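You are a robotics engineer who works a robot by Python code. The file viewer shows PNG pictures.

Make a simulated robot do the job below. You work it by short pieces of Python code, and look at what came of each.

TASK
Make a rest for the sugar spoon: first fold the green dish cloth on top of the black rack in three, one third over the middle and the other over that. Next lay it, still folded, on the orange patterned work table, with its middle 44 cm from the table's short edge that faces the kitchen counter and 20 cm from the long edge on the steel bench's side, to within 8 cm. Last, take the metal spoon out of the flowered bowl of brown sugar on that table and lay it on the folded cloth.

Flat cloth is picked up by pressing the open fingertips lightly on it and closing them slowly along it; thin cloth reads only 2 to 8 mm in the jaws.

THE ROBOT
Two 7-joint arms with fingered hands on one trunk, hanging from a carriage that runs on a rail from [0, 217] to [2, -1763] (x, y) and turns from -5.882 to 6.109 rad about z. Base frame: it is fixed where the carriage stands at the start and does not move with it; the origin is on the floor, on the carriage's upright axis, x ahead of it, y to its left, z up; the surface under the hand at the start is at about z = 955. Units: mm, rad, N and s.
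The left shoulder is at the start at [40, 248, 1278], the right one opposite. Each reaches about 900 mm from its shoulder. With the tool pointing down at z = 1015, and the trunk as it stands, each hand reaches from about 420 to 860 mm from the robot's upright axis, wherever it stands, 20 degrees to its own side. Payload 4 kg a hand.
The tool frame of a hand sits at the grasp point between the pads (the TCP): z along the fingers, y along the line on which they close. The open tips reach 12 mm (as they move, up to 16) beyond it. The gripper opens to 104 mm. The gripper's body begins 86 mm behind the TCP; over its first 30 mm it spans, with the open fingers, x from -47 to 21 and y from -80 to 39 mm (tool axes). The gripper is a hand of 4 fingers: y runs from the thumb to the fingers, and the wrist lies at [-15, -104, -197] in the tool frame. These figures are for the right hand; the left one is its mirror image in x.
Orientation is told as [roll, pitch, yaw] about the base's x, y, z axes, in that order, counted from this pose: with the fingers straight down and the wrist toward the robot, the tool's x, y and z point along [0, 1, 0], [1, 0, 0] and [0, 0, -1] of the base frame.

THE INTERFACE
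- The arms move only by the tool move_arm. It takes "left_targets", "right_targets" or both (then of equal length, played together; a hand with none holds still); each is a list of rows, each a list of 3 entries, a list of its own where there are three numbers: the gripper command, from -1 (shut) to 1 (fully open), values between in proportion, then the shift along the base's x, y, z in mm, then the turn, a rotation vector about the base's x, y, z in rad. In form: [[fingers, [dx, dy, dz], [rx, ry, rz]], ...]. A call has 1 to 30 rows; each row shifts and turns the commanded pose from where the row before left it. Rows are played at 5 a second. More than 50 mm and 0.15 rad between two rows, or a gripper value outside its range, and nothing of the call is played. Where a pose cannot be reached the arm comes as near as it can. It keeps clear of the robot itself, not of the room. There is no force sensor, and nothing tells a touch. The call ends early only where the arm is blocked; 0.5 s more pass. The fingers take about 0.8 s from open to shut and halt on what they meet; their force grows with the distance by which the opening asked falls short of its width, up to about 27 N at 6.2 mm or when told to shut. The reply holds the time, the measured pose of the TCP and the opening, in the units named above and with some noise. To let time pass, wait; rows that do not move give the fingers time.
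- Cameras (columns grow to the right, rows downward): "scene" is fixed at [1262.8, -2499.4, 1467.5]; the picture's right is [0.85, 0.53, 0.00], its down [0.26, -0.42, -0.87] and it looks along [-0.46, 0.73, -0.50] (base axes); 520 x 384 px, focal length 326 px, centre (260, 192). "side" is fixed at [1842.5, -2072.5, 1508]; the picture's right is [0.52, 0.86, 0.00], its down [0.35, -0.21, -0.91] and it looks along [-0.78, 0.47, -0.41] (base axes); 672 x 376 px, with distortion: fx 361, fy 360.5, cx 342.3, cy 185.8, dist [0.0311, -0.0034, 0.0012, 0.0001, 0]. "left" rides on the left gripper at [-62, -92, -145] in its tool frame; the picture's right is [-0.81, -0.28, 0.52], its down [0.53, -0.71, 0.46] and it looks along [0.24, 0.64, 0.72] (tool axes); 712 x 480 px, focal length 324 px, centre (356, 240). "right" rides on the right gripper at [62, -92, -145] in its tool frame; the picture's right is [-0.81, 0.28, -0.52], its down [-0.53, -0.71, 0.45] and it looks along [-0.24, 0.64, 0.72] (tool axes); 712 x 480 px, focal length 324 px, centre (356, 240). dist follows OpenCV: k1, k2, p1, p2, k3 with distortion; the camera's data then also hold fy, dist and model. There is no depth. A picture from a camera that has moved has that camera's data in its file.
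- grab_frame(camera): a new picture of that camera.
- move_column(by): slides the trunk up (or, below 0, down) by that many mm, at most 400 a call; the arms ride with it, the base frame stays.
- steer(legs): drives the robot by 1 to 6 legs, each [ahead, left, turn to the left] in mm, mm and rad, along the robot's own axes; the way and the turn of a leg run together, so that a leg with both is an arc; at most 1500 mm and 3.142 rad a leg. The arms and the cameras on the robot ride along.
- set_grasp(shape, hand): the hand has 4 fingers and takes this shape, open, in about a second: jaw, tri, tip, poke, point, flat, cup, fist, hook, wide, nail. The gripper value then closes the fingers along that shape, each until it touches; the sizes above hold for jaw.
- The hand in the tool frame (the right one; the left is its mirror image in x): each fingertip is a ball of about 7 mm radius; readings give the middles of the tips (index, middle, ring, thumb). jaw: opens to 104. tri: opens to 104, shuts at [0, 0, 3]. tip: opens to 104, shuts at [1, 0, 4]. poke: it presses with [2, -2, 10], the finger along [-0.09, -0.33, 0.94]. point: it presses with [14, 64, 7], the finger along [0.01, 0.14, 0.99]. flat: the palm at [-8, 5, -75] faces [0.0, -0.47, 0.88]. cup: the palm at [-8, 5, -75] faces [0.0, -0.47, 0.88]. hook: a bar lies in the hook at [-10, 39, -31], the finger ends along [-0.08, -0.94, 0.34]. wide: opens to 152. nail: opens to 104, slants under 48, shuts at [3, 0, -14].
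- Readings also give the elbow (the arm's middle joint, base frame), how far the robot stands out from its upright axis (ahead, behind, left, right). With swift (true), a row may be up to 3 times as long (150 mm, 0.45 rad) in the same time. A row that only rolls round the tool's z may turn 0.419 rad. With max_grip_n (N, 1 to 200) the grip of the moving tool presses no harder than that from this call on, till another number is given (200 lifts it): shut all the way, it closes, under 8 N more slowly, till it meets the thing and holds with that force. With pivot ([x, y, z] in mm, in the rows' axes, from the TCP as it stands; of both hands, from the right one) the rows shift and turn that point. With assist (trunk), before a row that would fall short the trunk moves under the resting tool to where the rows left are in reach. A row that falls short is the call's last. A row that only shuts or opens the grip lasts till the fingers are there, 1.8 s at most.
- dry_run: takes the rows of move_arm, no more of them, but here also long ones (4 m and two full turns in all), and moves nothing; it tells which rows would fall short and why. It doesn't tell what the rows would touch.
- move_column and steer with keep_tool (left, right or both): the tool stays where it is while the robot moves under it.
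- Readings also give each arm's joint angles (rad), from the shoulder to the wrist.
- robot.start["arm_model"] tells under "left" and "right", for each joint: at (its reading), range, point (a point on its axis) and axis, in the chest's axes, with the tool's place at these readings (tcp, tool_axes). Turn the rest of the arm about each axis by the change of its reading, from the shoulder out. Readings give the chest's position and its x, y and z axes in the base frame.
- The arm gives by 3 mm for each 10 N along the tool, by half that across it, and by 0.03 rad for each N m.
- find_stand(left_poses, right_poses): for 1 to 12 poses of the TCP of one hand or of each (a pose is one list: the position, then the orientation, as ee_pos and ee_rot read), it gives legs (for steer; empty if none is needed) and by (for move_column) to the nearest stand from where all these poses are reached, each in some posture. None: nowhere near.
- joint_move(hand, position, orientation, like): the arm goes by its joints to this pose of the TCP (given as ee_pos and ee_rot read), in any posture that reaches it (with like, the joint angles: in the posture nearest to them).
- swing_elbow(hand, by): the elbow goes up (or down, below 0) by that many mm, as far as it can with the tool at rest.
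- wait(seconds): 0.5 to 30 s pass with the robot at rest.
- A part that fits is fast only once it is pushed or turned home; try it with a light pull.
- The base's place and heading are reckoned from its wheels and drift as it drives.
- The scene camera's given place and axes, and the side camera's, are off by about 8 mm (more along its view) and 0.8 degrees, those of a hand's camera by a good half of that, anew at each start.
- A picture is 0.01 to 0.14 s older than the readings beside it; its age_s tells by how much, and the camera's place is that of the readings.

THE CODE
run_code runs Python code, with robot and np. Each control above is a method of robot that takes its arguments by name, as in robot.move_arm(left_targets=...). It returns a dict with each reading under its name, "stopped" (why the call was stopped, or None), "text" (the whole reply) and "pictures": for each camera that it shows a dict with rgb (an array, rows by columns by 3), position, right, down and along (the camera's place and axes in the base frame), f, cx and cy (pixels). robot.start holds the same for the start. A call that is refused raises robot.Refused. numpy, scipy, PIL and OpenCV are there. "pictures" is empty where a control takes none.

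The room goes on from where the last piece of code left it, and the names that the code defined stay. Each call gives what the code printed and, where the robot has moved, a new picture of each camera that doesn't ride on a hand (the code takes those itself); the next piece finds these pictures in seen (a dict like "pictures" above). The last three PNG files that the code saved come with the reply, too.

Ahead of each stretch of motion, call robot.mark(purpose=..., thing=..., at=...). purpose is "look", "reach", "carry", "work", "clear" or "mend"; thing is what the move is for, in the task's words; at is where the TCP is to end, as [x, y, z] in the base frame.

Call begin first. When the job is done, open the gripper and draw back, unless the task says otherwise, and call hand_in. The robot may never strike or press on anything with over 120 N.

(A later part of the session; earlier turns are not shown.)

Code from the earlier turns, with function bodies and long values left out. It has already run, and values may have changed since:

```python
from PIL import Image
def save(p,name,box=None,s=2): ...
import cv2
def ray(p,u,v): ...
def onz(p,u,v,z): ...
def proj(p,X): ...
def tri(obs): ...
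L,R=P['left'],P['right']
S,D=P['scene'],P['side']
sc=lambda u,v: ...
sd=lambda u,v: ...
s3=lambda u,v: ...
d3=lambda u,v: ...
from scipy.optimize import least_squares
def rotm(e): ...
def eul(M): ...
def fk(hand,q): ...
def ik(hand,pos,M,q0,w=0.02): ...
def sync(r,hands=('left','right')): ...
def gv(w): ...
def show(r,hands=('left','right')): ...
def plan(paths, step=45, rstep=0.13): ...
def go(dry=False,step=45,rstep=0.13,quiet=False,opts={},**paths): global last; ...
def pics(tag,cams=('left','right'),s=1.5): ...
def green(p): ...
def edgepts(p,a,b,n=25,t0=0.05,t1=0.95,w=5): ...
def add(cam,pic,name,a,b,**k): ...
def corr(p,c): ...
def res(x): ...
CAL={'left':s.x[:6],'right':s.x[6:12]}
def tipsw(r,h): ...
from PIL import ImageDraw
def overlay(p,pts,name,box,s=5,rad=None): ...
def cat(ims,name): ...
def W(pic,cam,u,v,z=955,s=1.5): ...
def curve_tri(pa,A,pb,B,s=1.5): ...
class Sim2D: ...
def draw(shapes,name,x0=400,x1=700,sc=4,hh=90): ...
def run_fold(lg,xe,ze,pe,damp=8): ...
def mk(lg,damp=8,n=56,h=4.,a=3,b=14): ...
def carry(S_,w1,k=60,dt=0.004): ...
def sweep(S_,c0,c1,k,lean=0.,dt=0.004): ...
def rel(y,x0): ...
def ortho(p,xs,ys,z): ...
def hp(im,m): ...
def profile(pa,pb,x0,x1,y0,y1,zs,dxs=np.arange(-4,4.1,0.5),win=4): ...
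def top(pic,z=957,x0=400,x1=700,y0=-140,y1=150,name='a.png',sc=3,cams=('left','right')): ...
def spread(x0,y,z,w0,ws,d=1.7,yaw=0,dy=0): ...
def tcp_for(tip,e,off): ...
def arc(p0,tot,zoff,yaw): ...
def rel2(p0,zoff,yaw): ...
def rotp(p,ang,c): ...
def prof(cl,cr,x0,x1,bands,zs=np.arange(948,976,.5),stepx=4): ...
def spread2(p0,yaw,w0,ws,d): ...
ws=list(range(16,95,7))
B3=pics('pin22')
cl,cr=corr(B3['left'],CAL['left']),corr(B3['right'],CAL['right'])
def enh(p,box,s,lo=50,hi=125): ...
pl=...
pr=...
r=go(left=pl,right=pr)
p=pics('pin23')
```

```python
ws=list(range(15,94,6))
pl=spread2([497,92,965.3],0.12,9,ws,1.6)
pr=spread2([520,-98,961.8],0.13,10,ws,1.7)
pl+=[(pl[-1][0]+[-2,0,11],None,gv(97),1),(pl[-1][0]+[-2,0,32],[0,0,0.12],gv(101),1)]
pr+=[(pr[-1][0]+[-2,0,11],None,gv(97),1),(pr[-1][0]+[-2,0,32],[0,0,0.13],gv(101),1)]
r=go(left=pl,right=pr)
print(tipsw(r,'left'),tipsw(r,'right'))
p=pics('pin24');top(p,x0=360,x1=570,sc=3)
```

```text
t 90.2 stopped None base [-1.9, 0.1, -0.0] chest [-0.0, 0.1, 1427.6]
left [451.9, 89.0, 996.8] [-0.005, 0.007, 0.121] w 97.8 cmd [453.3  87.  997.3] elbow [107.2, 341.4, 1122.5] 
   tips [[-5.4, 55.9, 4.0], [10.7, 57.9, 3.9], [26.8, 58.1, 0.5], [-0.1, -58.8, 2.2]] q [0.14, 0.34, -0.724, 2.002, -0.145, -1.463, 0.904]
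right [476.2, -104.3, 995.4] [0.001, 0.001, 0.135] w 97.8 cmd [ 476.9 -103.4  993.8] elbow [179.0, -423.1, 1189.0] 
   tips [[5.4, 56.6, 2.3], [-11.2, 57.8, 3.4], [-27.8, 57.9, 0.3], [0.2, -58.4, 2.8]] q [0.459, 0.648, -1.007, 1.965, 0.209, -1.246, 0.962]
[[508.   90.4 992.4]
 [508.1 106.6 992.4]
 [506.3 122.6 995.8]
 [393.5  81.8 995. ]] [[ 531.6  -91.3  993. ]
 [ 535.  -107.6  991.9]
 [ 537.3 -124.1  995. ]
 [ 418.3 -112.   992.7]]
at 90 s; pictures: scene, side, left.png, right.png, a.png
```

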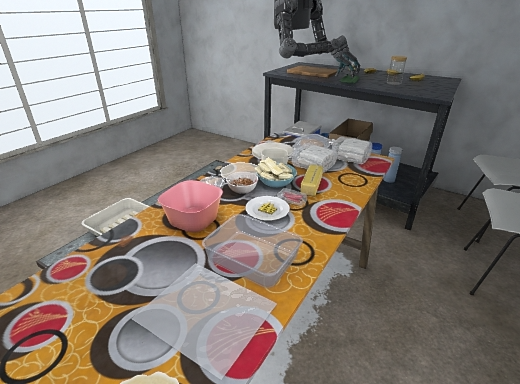

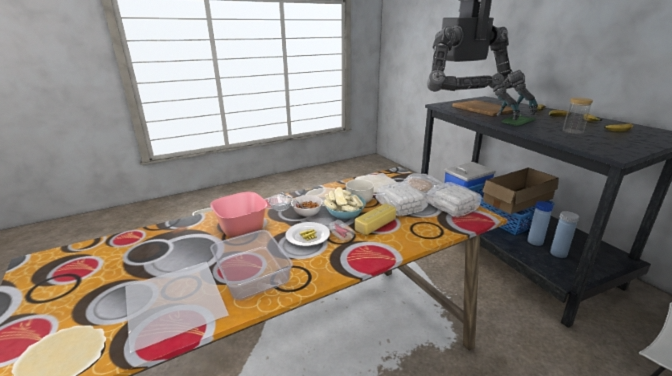

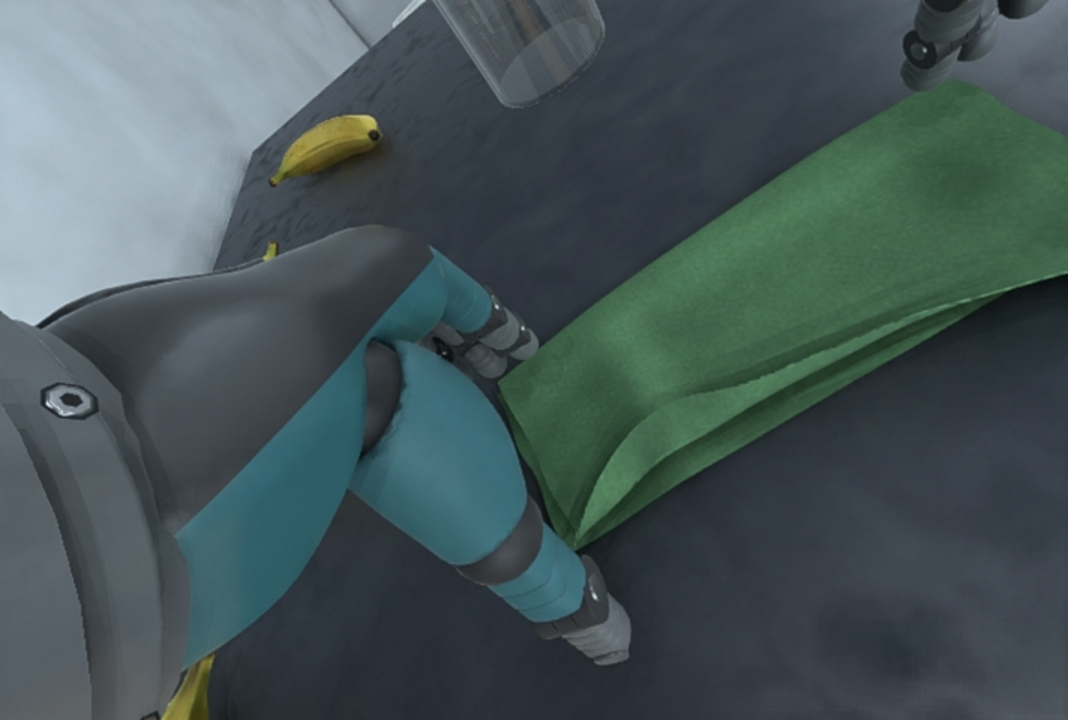

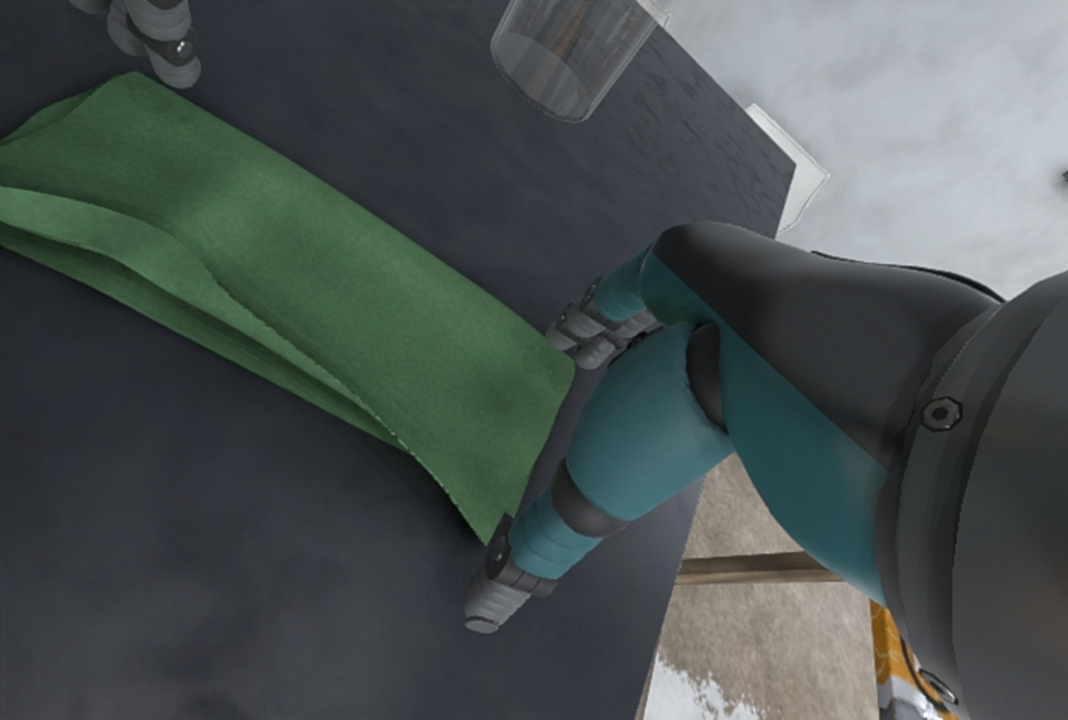

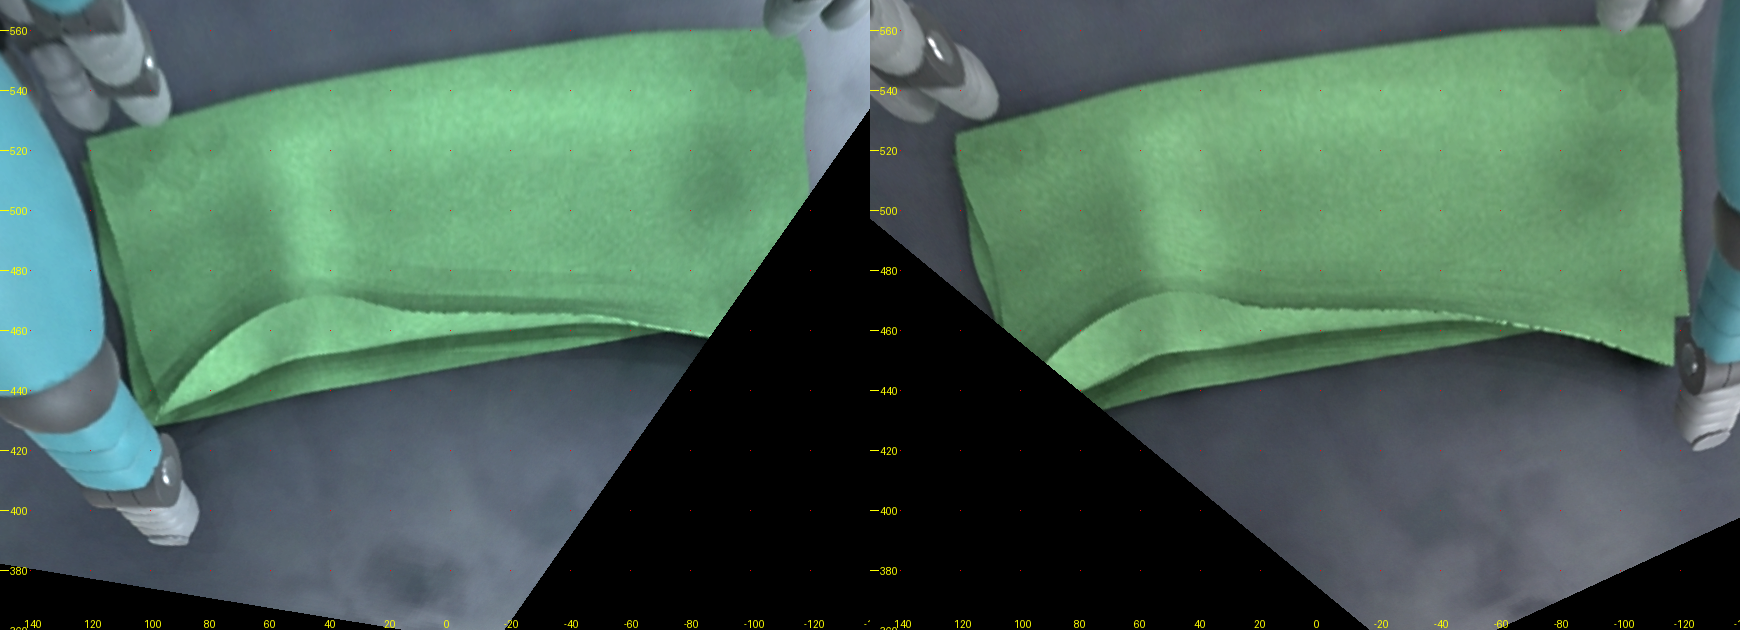

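```python
B4=pics('pin25');top(B4,x0=380,x1=580,sc=3)
cl,cr=corr(B4['left'],CAL['left']),corr(B4['right'],CAL['right'])
prof(rotp(cl,0.14,(500,0)),rotp(cr,0.14,(500,0)),436,556,[(40,60),(-10,20),(-60,-30)],zs=np.arange(946,990,.5))
```

```text
40 60 440:973.0(0.6) 444:963.5(0.8) 448:954.0(0.8) 452:953.0(0.7) 456:965.5(0.7) 460:988.0(0.7) 464:966.0(0.8) 468:973.5(0.8) 472:966.5(0.7) 476:964.5(0.7) 480:963.5(0.5) 484:963.0(0.6) 488:964.5(0.7) 492:964.0(0.7) 496:962.5(0.6) 500:961.5(0.7) 504:962.5(0.8) 508:961.5(0.6) 512:960.5(0.5) 516:963.0(0.7) 520:962.5(0.8) 524:964.0(0.8) 528:964.5(0.7) 532:964.0(0.8) 536:963.5(0.8) 540:962.0(0.6) 544:948.0(0.4) 548:951.0(0.4) 552:948.0(0.5)
-10 20 440:976.5(0.7) 444:965.5(0.7) 448:989.5(0.7) 452:988.5(0.8) 456:979.5(0.8) 460:969.0(0.8) 464:964.0(0.7) 468:956.0(0.7) 472:953.5(0.7) 476:949.5(0.7) 480:952.5(0.6) 484:954.5(0.7) 488:954.0(0.9) 492:954.0(0.9) 496:953.5(0.9) 500:953.5(0.8) 504:953.5(0.8) 508:953.5(0.8) 512:954.0(0.7) 516:955.0(0.7) 520:956.0(0.7) 524:958.5(0.8) 528:960.0(0.7) 532:961.0(0.7) 536:962.5(0.7) 540:962.0(0.7) 544:960.5(0.5) 548:959.0(0.4) 552:946.0(0.2)
-60 -30 440:989.5(0.6) 444:983.0(0.7) 448:975.5(0.8) 452:968.0(0.8) 456:951.0(0.6) 460:954.5(0.6) 464:948.0(0.6) 468:946.0(0.5) 472:948.5(0.4) 476:953.0(0.4) 480:952.5(0.9) 484:953.0(0.8) 488:953.0(0.9) 492:953.0(0.9) 496:953.0(0.9) 500:953.0(0.9) 504:953.0(0.9) 508:953.0(0.8) 512:953.5(0.8) 516:954.0(0.8) 520:955.5(0.8) 524:957.0(0.8) 528:959.0(0.8) 532:960.0(0.8) 536:960.5(0.7) 540:960.5(0.8) 544:958.0(0.6) 548:958.0(0.5) 552:949.5(0.3)
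at 90 s; pictures: left.png, right.png, a.png
```

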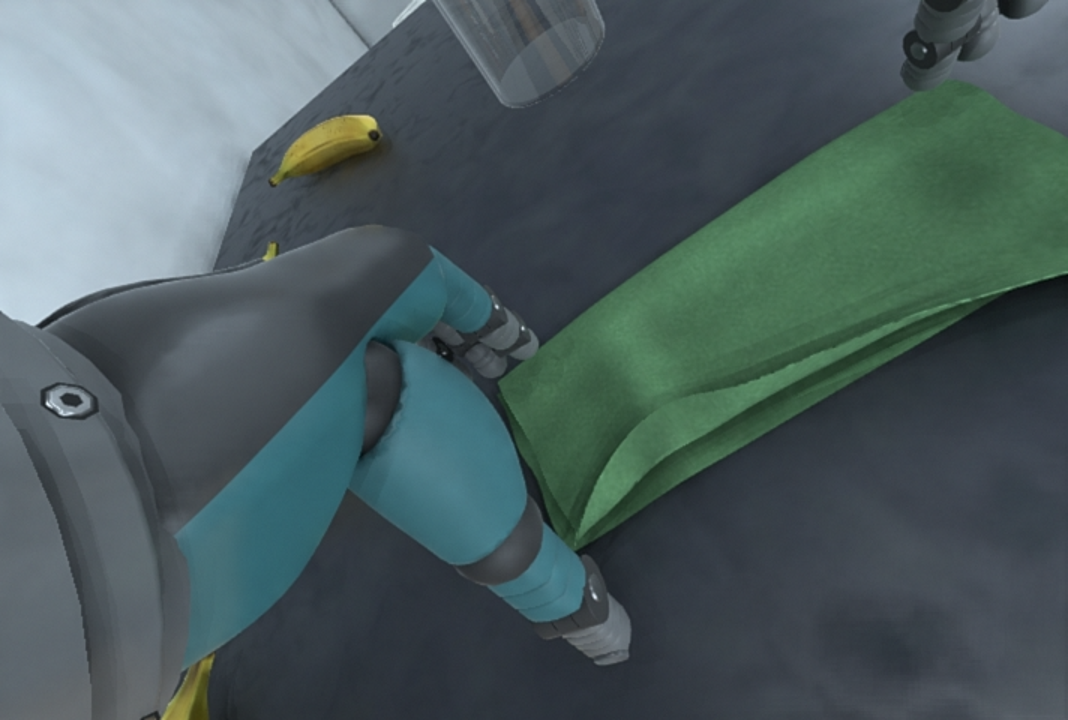

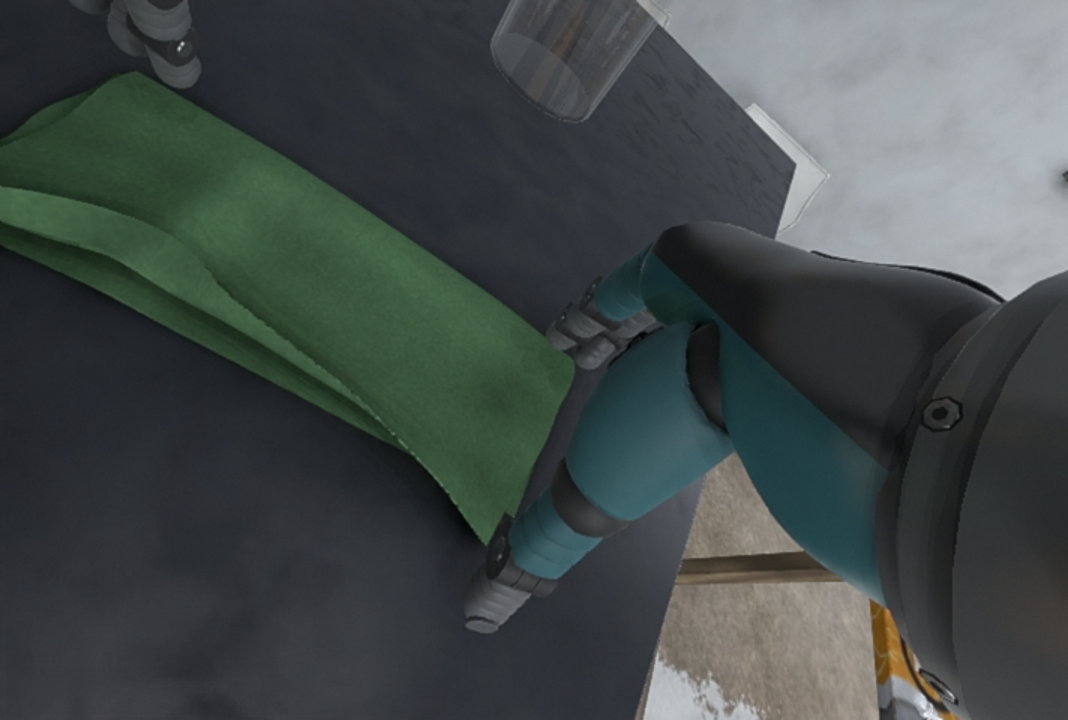

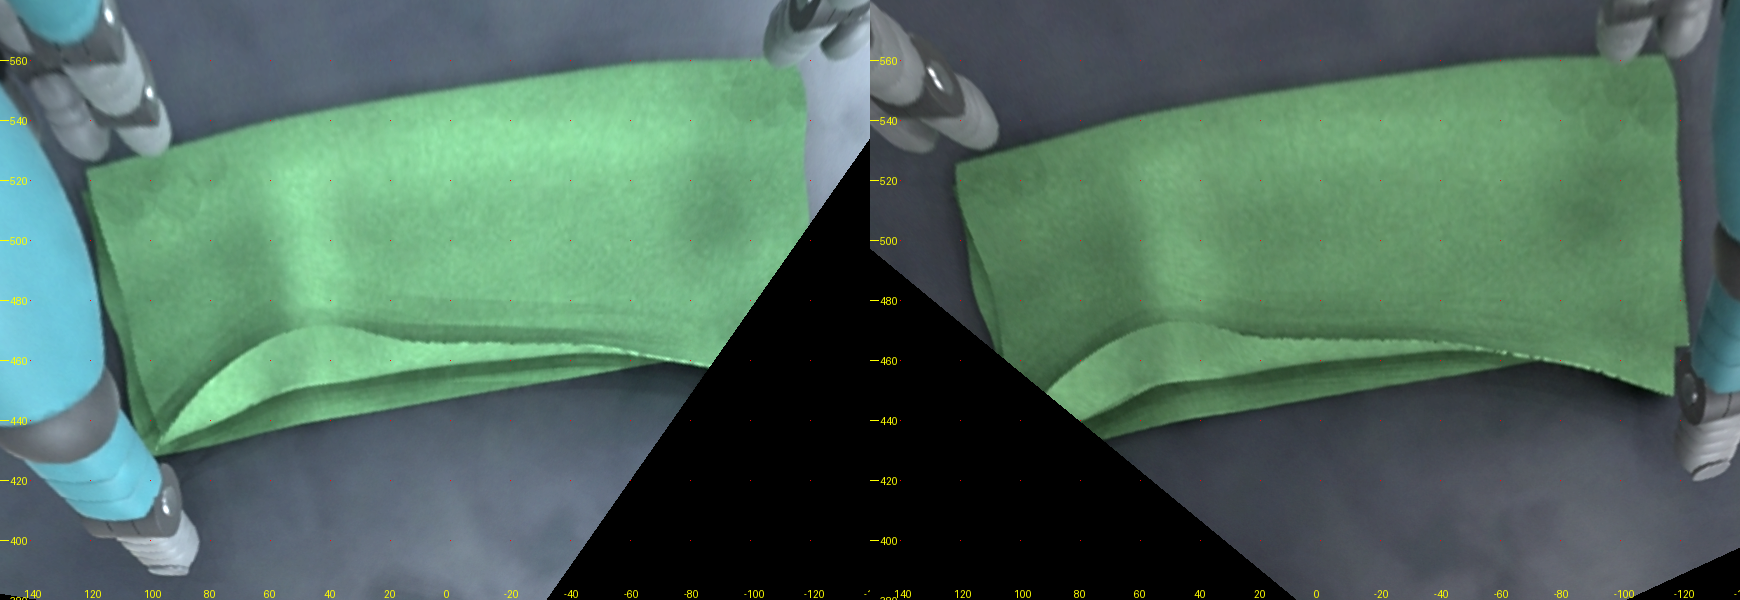

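```python
Le=[(577,540),(590,500),(615,452),(650,413),(690,397),(740,384),(800,360),(880,328),(960,301),(1000,293),(1066,274)]
Re=[(0,186),(60,195),(120,213),(170,236),(205,268),(230,296),(290,343),(350,391),(400,441),(445,490),(486,545)]
curve_tri(cl,Le,cr,Re)
print('foot');curve_tri(cl,[(620,508),(660,462),(720,424),(800,382),(880,339)],cr,[(0,220),(60,240),(120,262),(170,293),(250,342),(330,389),(370,415)])
```

```text
(array([ 337.2,  -24.7, 1237.9]), [5.4, 5.4])
(array([442.8,  83.2, 967.6]), [1.5, 1.5])
(array([452.7,  66. , 973.9]), [0.0, 0.0])
(array([465.9,  49.6, 966.4]), [0.0, 0.0])
(array([448.4,  30.2, 998.8]), [0.0, 0.0])
(array([ 429.3,   15.8, 1031.2]), [0.0, 0.0])
(array([ 420.3,    4.7, 1048.3]), [0.0, 0.0])
(array([ 412.5,   -5. , 1063.1]), [0.0, 0.0])
(array([ 406.4,  -10.7, 1073.6]), [0.0, 0.0])
(array([ 403.2,  -12.2, 1078. ]), [0.0, 0.0])
(array([ 399.9,  -14.8, 1083.4]), [0.0, 0.0])
foot
(array([434.6,  72. , 968.9]), [0.8, 0.8])
(array([445.5,  52.6, 966.4]), [0.0, 0.0])
(array([453.5,  27.5, 959.6]), [0.0, 0.0])
(array([456.2,  -3.9, 960.9]), [0.0, 0.0])
(array([457.8, -31.7, 964.8]), [0.0, 0.0])
at 90 s; pictures: none, as the robot has not moved
```

```python
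robot.mark(purpose='work',thing='green dish cloth, edge of the top third',at=[470,42,968])
y0=0.0
pl=[([480,70,1000],[0,0.08,0.06],gv(45),2),([503,42,988],[0,0.16,y0],gv(18),2),([503,42,968.5],None,None,3)]
pl+=[([503-(w-18)/2,42,968.5],[0,5/(w+14),y0],gv(w),1) for w in range(28,100,10)]
pl+=[([461,43,980],None,gv(101),1),([465,55,1000],[0,0,0.05],gv(104),1)]
pr=[([490,-135,1000],[0,0,0.15],gv(80),2),([500,-140,1000],[0,0,0.15],gv(62),2)]+[(None,None,None,1)]*(len(pl)-2)
go(left=pl,right=pr,dry=True)
r=go(left=pl,right=pr)
print(tipsw(r,'left'),tipsw(r,'right'))
p=pics('pin26');top(p,x0=380,x1=590,sc=3)
```

```text
17 rows: every row is in reach
left fingertips at the last pose, as now bent (base frame): [[519.0, 51.0, 995.0], [520.0, 69.0, 995.0], [519.0, 85.0, 998.0], [405.0, 52.0, 997.0]]
right fingertips at the last pose, as now bent (base frame): [[556.0, -126.0, 999.0], [560.0, -142.0, 998.0], [562.0, -159.0, 1002.0], [443.0, -149.0, 999.0]]
t 94.0 stopped None base [-1.9, 0.1, -0.0] chest [0.1, -0.9, 1426.6]
left [462.3, 55.2, 999.0] [-0.007, 0.003, 0.05] w 96.8 cmd [ 465.   55. 1000.] elbow [138.4, 330.7, 1126.5] 
   tips [[-5.6, 58.7, 2.9], [10.8, 60.5, 4.5], [27.9, 60.4, -0.7], [0.7, -59.6, 1.9]] q [0.239, 0.321, -0.812, 1.941, -0.101, -1.456, 0.911]
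right [499.5, -141.8, 1001.2] [0.0, 0.002, 0.147] w 63.1 cmd [ 500. -140. 1000.] elbow [177.7, -447.2, 1207.0] 
   tips [[6.5, 38.6, 4.9], [-11.3, 37.6, 3.8], [-26.9, 39.2, 0.4], [0.0, -38.9, 3.7]] q [0.494, 0.73, -0.974, 1.941, 0.316, -1.171, 0.901]
[[521.2  52.5 996. ]
 [522.2  69.  994.2]
 [521.2  86.1 999.3]
 [402.7  52.9 997.3]] [[ 536.7 -129.7  996.2]
 [ 538.3 -147.5  997.3]
 [ 542.2 -162.7 1000.7]
 [ 461.  -147.5  997.6]]
at 96 s; pictures: scene, side, left.png, right.png, a.png
```

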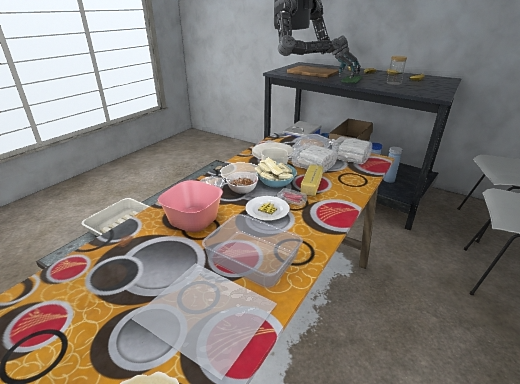

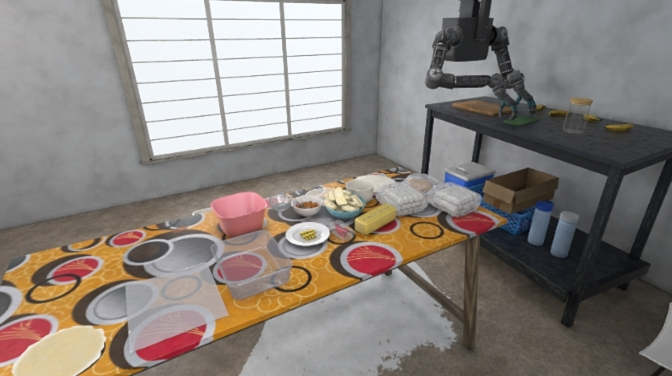

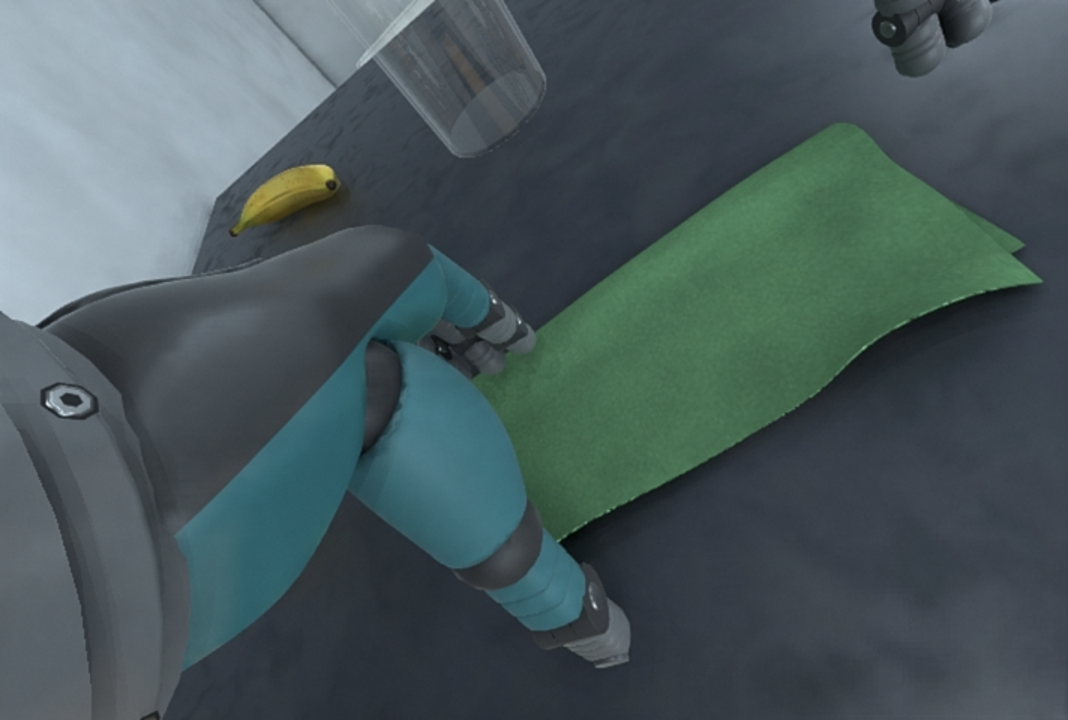

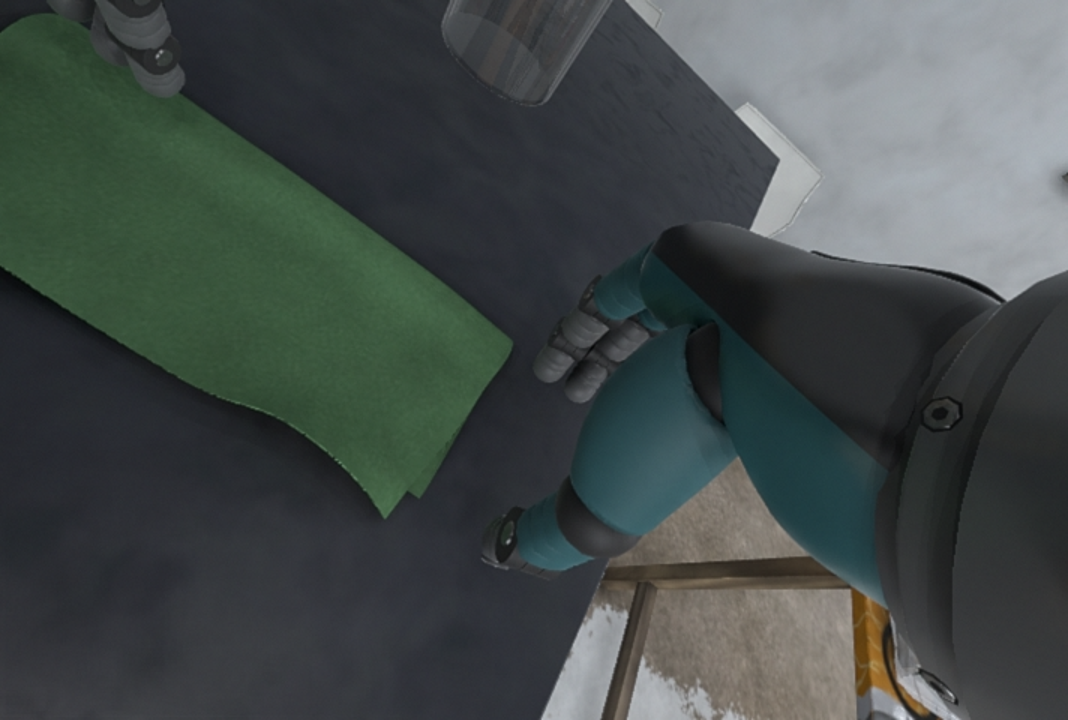

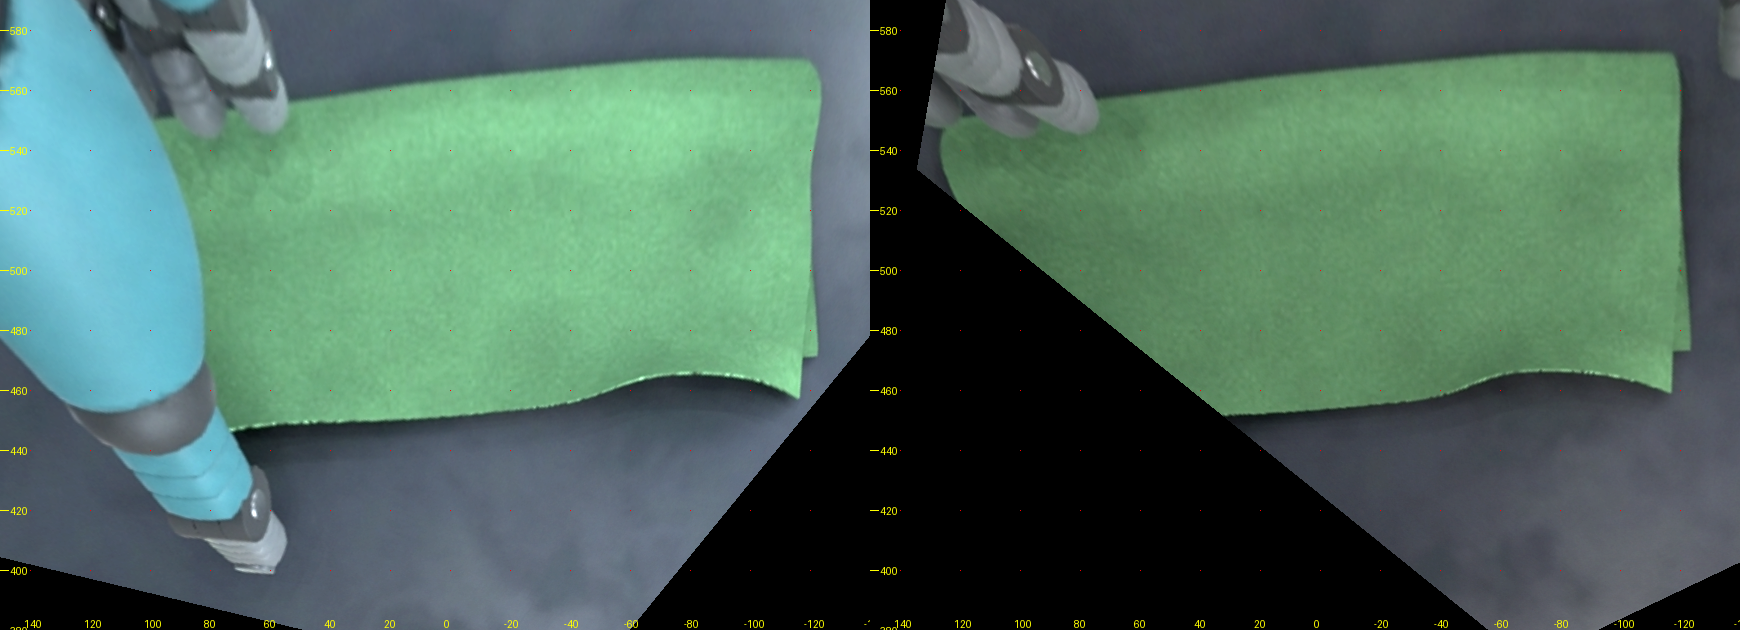

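```python
def avg(cam,k=6):
    ps=[robot.grab_frame(camera=cam)['pictures'][cam] for _ in range(k)]
    p=dict(ps[0]);p['rgb']=np.mean([q['rgb'] for q in ps],0).astype(np.uint8);return p
S2,D2=avg('scene',3),avg('side',3)
save(D2,'a.png',box=(0,190,300,376),s=5)
save(S2,'b.png',box=(0,190,260,384),s=5)
save(D2,'c.png',box=(350,150,530,260),s=8)
```

```text
at 100 s; pictures: a.png, b.png, c.png
```

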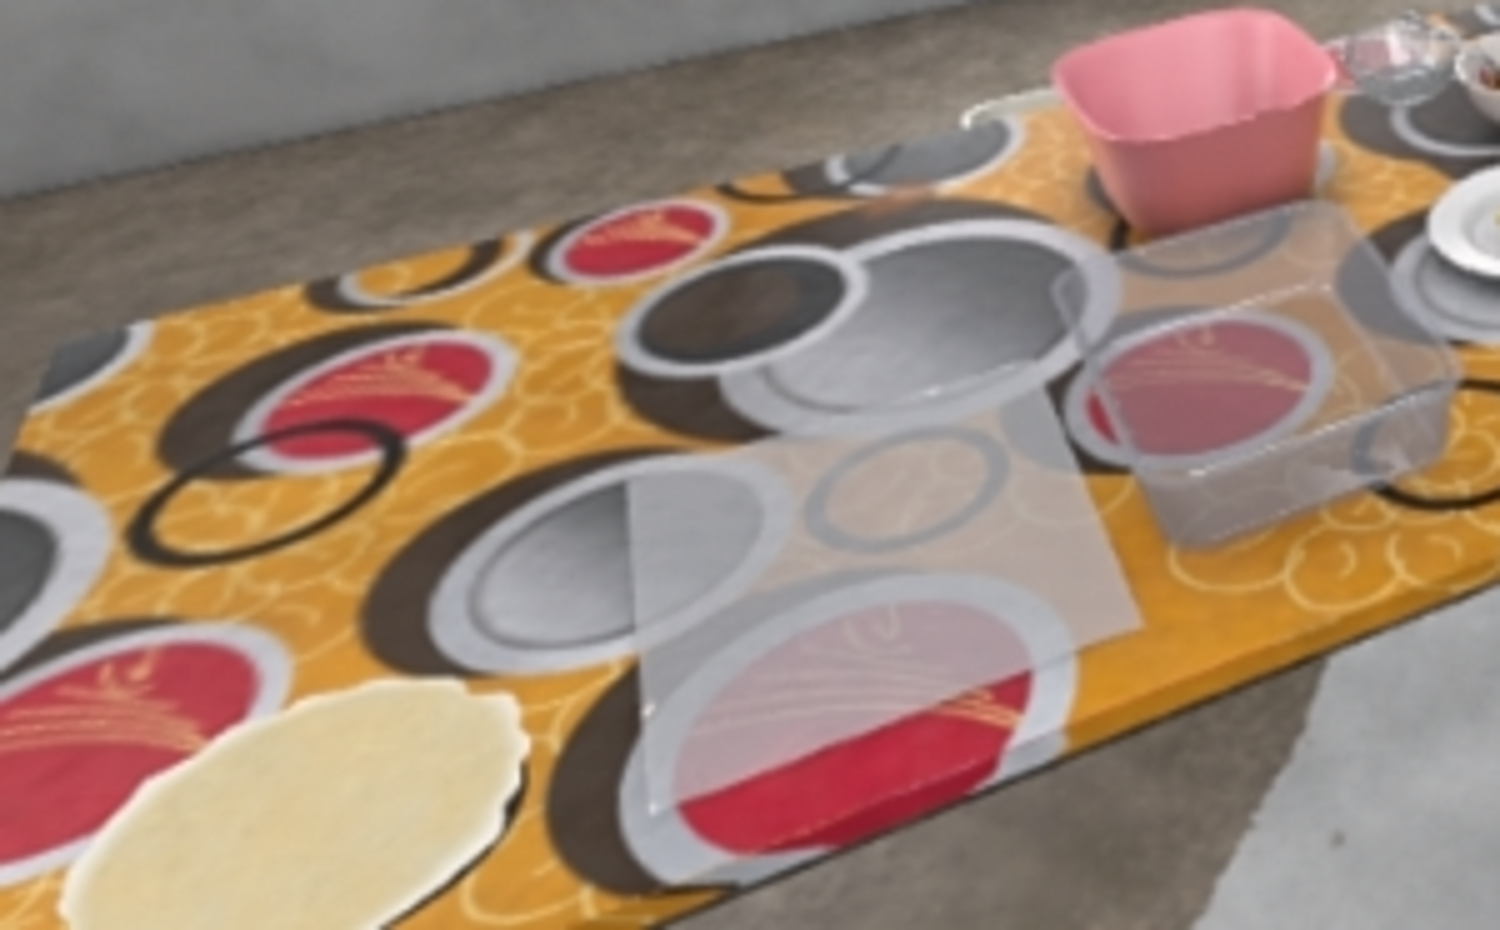

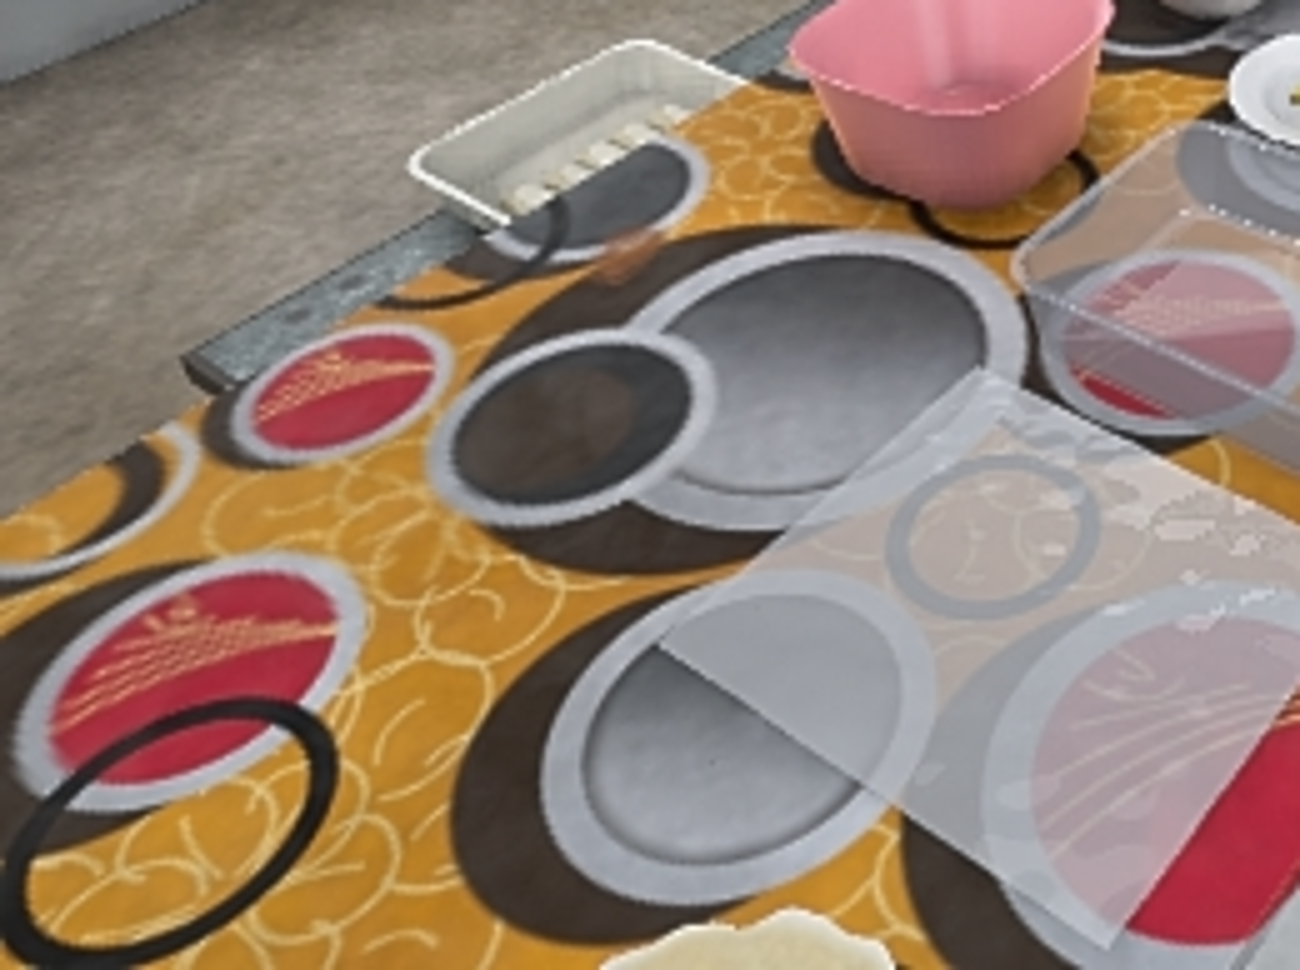

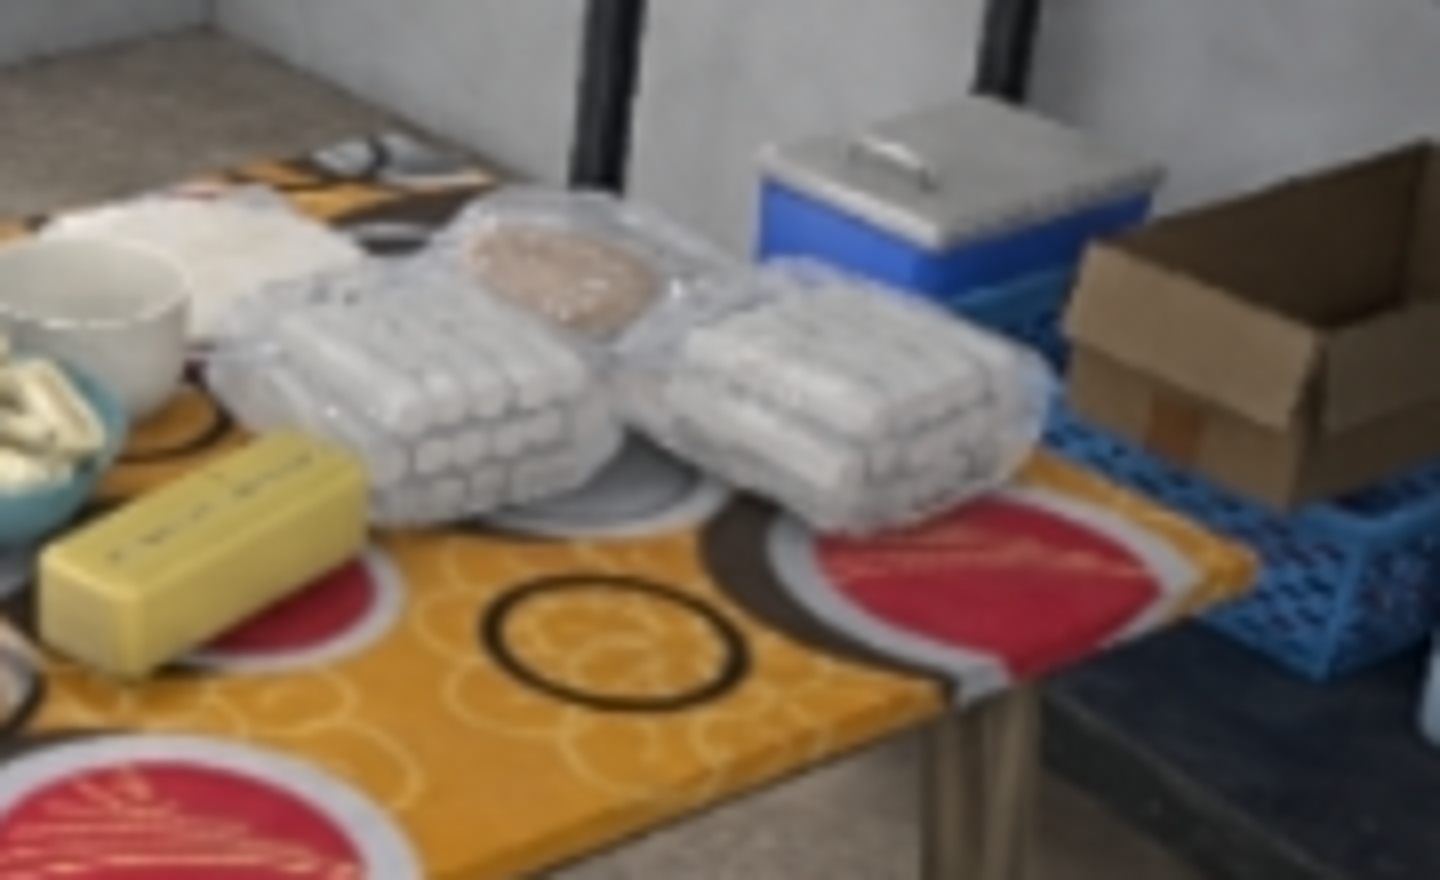

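```python
a5=lambda u,v:(u/5,190+v/5)
known=[([370.7,-115,955],(250+558/7,40+281/7),(420+428/6,80+236/6)),([691.5,-114.3,955],(250+855/7,40+322/7),(420+712/6,80+306/6)),
([691,126.5,955],(250+920/7,40+270/7),(420+857/6,80+268/6)),([370.5,125.8,955],(250+632/7,40+243/7),(420+568/6,80+204/6))]
cR=corr(R,CAL['right'])
known.append((list(onz(cR,614/1.5,218/1.5,954)),(250+1408/7,40+446/7),(420+1220/6,80+510/6)))
print(known[-1][0],onz(cR,716/1.5,472/1.5,730))
free=[((830/3,911/3),a5(1141,626)),(a5(981,368),a5(1038,360)),(a5(659,646),a5(629,477)),(a5(1110,949),a5(652,815)),(a5(572,421),a5(742,312)),(a5(995,535),a5(908,487)),(a5(345,392),a5(637,240)),
((1180/3,475/3),(350+1255/8,150+552/8)),((1059/3,539/3),(350+615/8,150+643/8))]
def resF(x):
    a,b=corr(S,x[:6]),corr(D,x[6:12]);o=[]
    for X,u,v in known: o+=list(proj(a,X)-u)+list(proj(b,X)-v)
    for i,(u,v) in enumerate(free):
        X=[x[13+2*i],x[14+2*i],x[12]];o+=list(proj(a,X)-u)+list(proj(b,X)-v)
    X=[x[13+14],x[14+14],x[12]];o+=list((proj(cR,X)-[716/1.5,472/1.5])/2)
    o=list(np.array(o)/0.6)
    for k in (0,6): o+=list(x[k:k+3]/0.012)+list(x[k+3:k+6]/np.array([7,7,14]))
    return np.array(o)
x0=np.r_[np.zeros(12),730,np.ravel([onz(S,*u,730)[:2] for u,v in free])]
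sF=least_squares(resF,x0,x_scale=np.r_[[.01]*3,[5]*3,[.01]*3,[5]*3,[5]*(len(x0)-12)],loss='soft_l1')
print(np.round(sF.x,3).tolist());print(sF.fun)
CAL['scene']=sF.x[:6];CAL['side']=sF.x[6:12];Sc,Dc=corr(S2,CAL['scene']),corr(D2,CAL['side']);ZT=sF.x[12]
for nm,cam,uv in [('SW',Dc,a5(57,340)),('S edge',Dc,a5(2,478)),('W',Dc,a5(500,237)),('W',Dc,a5(940,132)),('NW',Dc,(350+392/8,150+131/8)),('NE',Dc,(350+1255/8,150+552/8)),('Wsc',Sc,a5(0,519)),('Wsc',Sc,a5(400,287)),('Wsc',Sc,a5(750,83)),('E',Dc,a5(1075,728))]:
    print(nm,onz(cam,*uv,ZT))
def topf(p,z,x0,x1,y0,y1,sc,grid=100):
    xs=np.arange(x1,x0,-1/sc);ys=np.arange(y1,y0,-1/sc);Xg,Yg=np.meshgrid(xs,ys,indexing='ij')
    X=np.stack([Xg,Yg,np.zeros_like(Xg)+z],-1).reshape(-1,3);uv=proj(p,X).astype(np.float32)-0.5
    uv[:,((X-p['position'])@p['along'])<=0]=-9
    im=Image.fromarray(cv2.remap(p['rgb'],uv[0].reshape(Xg.shape),uv[1].reshape(Xg.shape),cv2.INTER_CUBIC));d=ImageDraw.Draw(im)
    for x in range(int(np.ceil(x0/grid)*grid),int(x1),grid):
        d.text((2,(x1-x)*sc-5),str(x),fill='cyan')
        for y in range(int(np.ceil(y0/grid)*grid),int(y1),grid): d.ellipse([(y1-y)*sc-1,(x1-x)*sc-1,(y1-y)*sc+1,(x1-x)*sc+1],fill='cyan')
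    for y in range(int(np.ceil(y0/grid)*grid),int(y1),grid): d.text(((y1-y)*sc-10,im.height-12),str(y),fill='cyan')
    return im
topf(Dc,ZT,0,1100,-2700,-650,0.75).save('a.png');topf(Sc,ZT,0,1100,-2700,-650,0.75).save('b.png')
```

```text
[np.float64(1190.1288191987958), np.float64(-278.8859770103335), np.float64(954.0)] [1035.  -778.7  730. ]
[-0.015, 0.005, -0.009, 1.11, -0.219, -1.224, -0.006, -0.005, -0.004, -2.263, -12.749, -5.352, 740.697, 979.075, -1947.261, 684.387, -1945.298, 682.036, -2194.993, 980.78, -2194.509, 507.631, -2116.785, 781.852, -2044.138, 366.503, -2176.827, 1025.587, -765.74, 922.149, -1124.987]
[-1.1  0.  -1.9 -0.3  0.8 -0.3 -0.9  0.2  0.3  1.9  1.   1.   0.4  0.1
  0.3  0.8 -2.3 -2.1  1.5 -1.4 -0.1  0.6  0.3 -0.3  0.5 -0.4 -0.8 -0.2
 -0.1 -0.8 -0.2  1.1 -0.1  0.3  0.3 -0.1  0.3  0.4 -0.3 -1.3  0.  -0.2
 -0.1  0.1 -0.3 -0.   0.4  0.5  0.5 -0.3 -0.7  0.1 -0.1  0.4  0.1 -0.3
 -0.3 -0.3 -1.2  0.4 -0.7  0.2 -0.  -0.1 -0.5 -0.4 -0.3 -0.3 -1.8 -0.4]
SW [  300.6 -2531.1   740.7]
S edge [  472.4 -2531.1   740.7]
W [  303.8 -2268.1   740.7]
W [  302.4 -1945.6   740.7]
NW [ 299.6 -769.8  740.7]
NE [1026.1 -763.5  740.7]
Wsc [  300.3 -2340.1   740.7]
Wsc [  303.1 -2099.4   740.7]
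Wsc [  305.4 -1798.6   740.7]
E [ 1036.  -1997.8   740.7]
at 100 s; pictures: a.png, b.png
```

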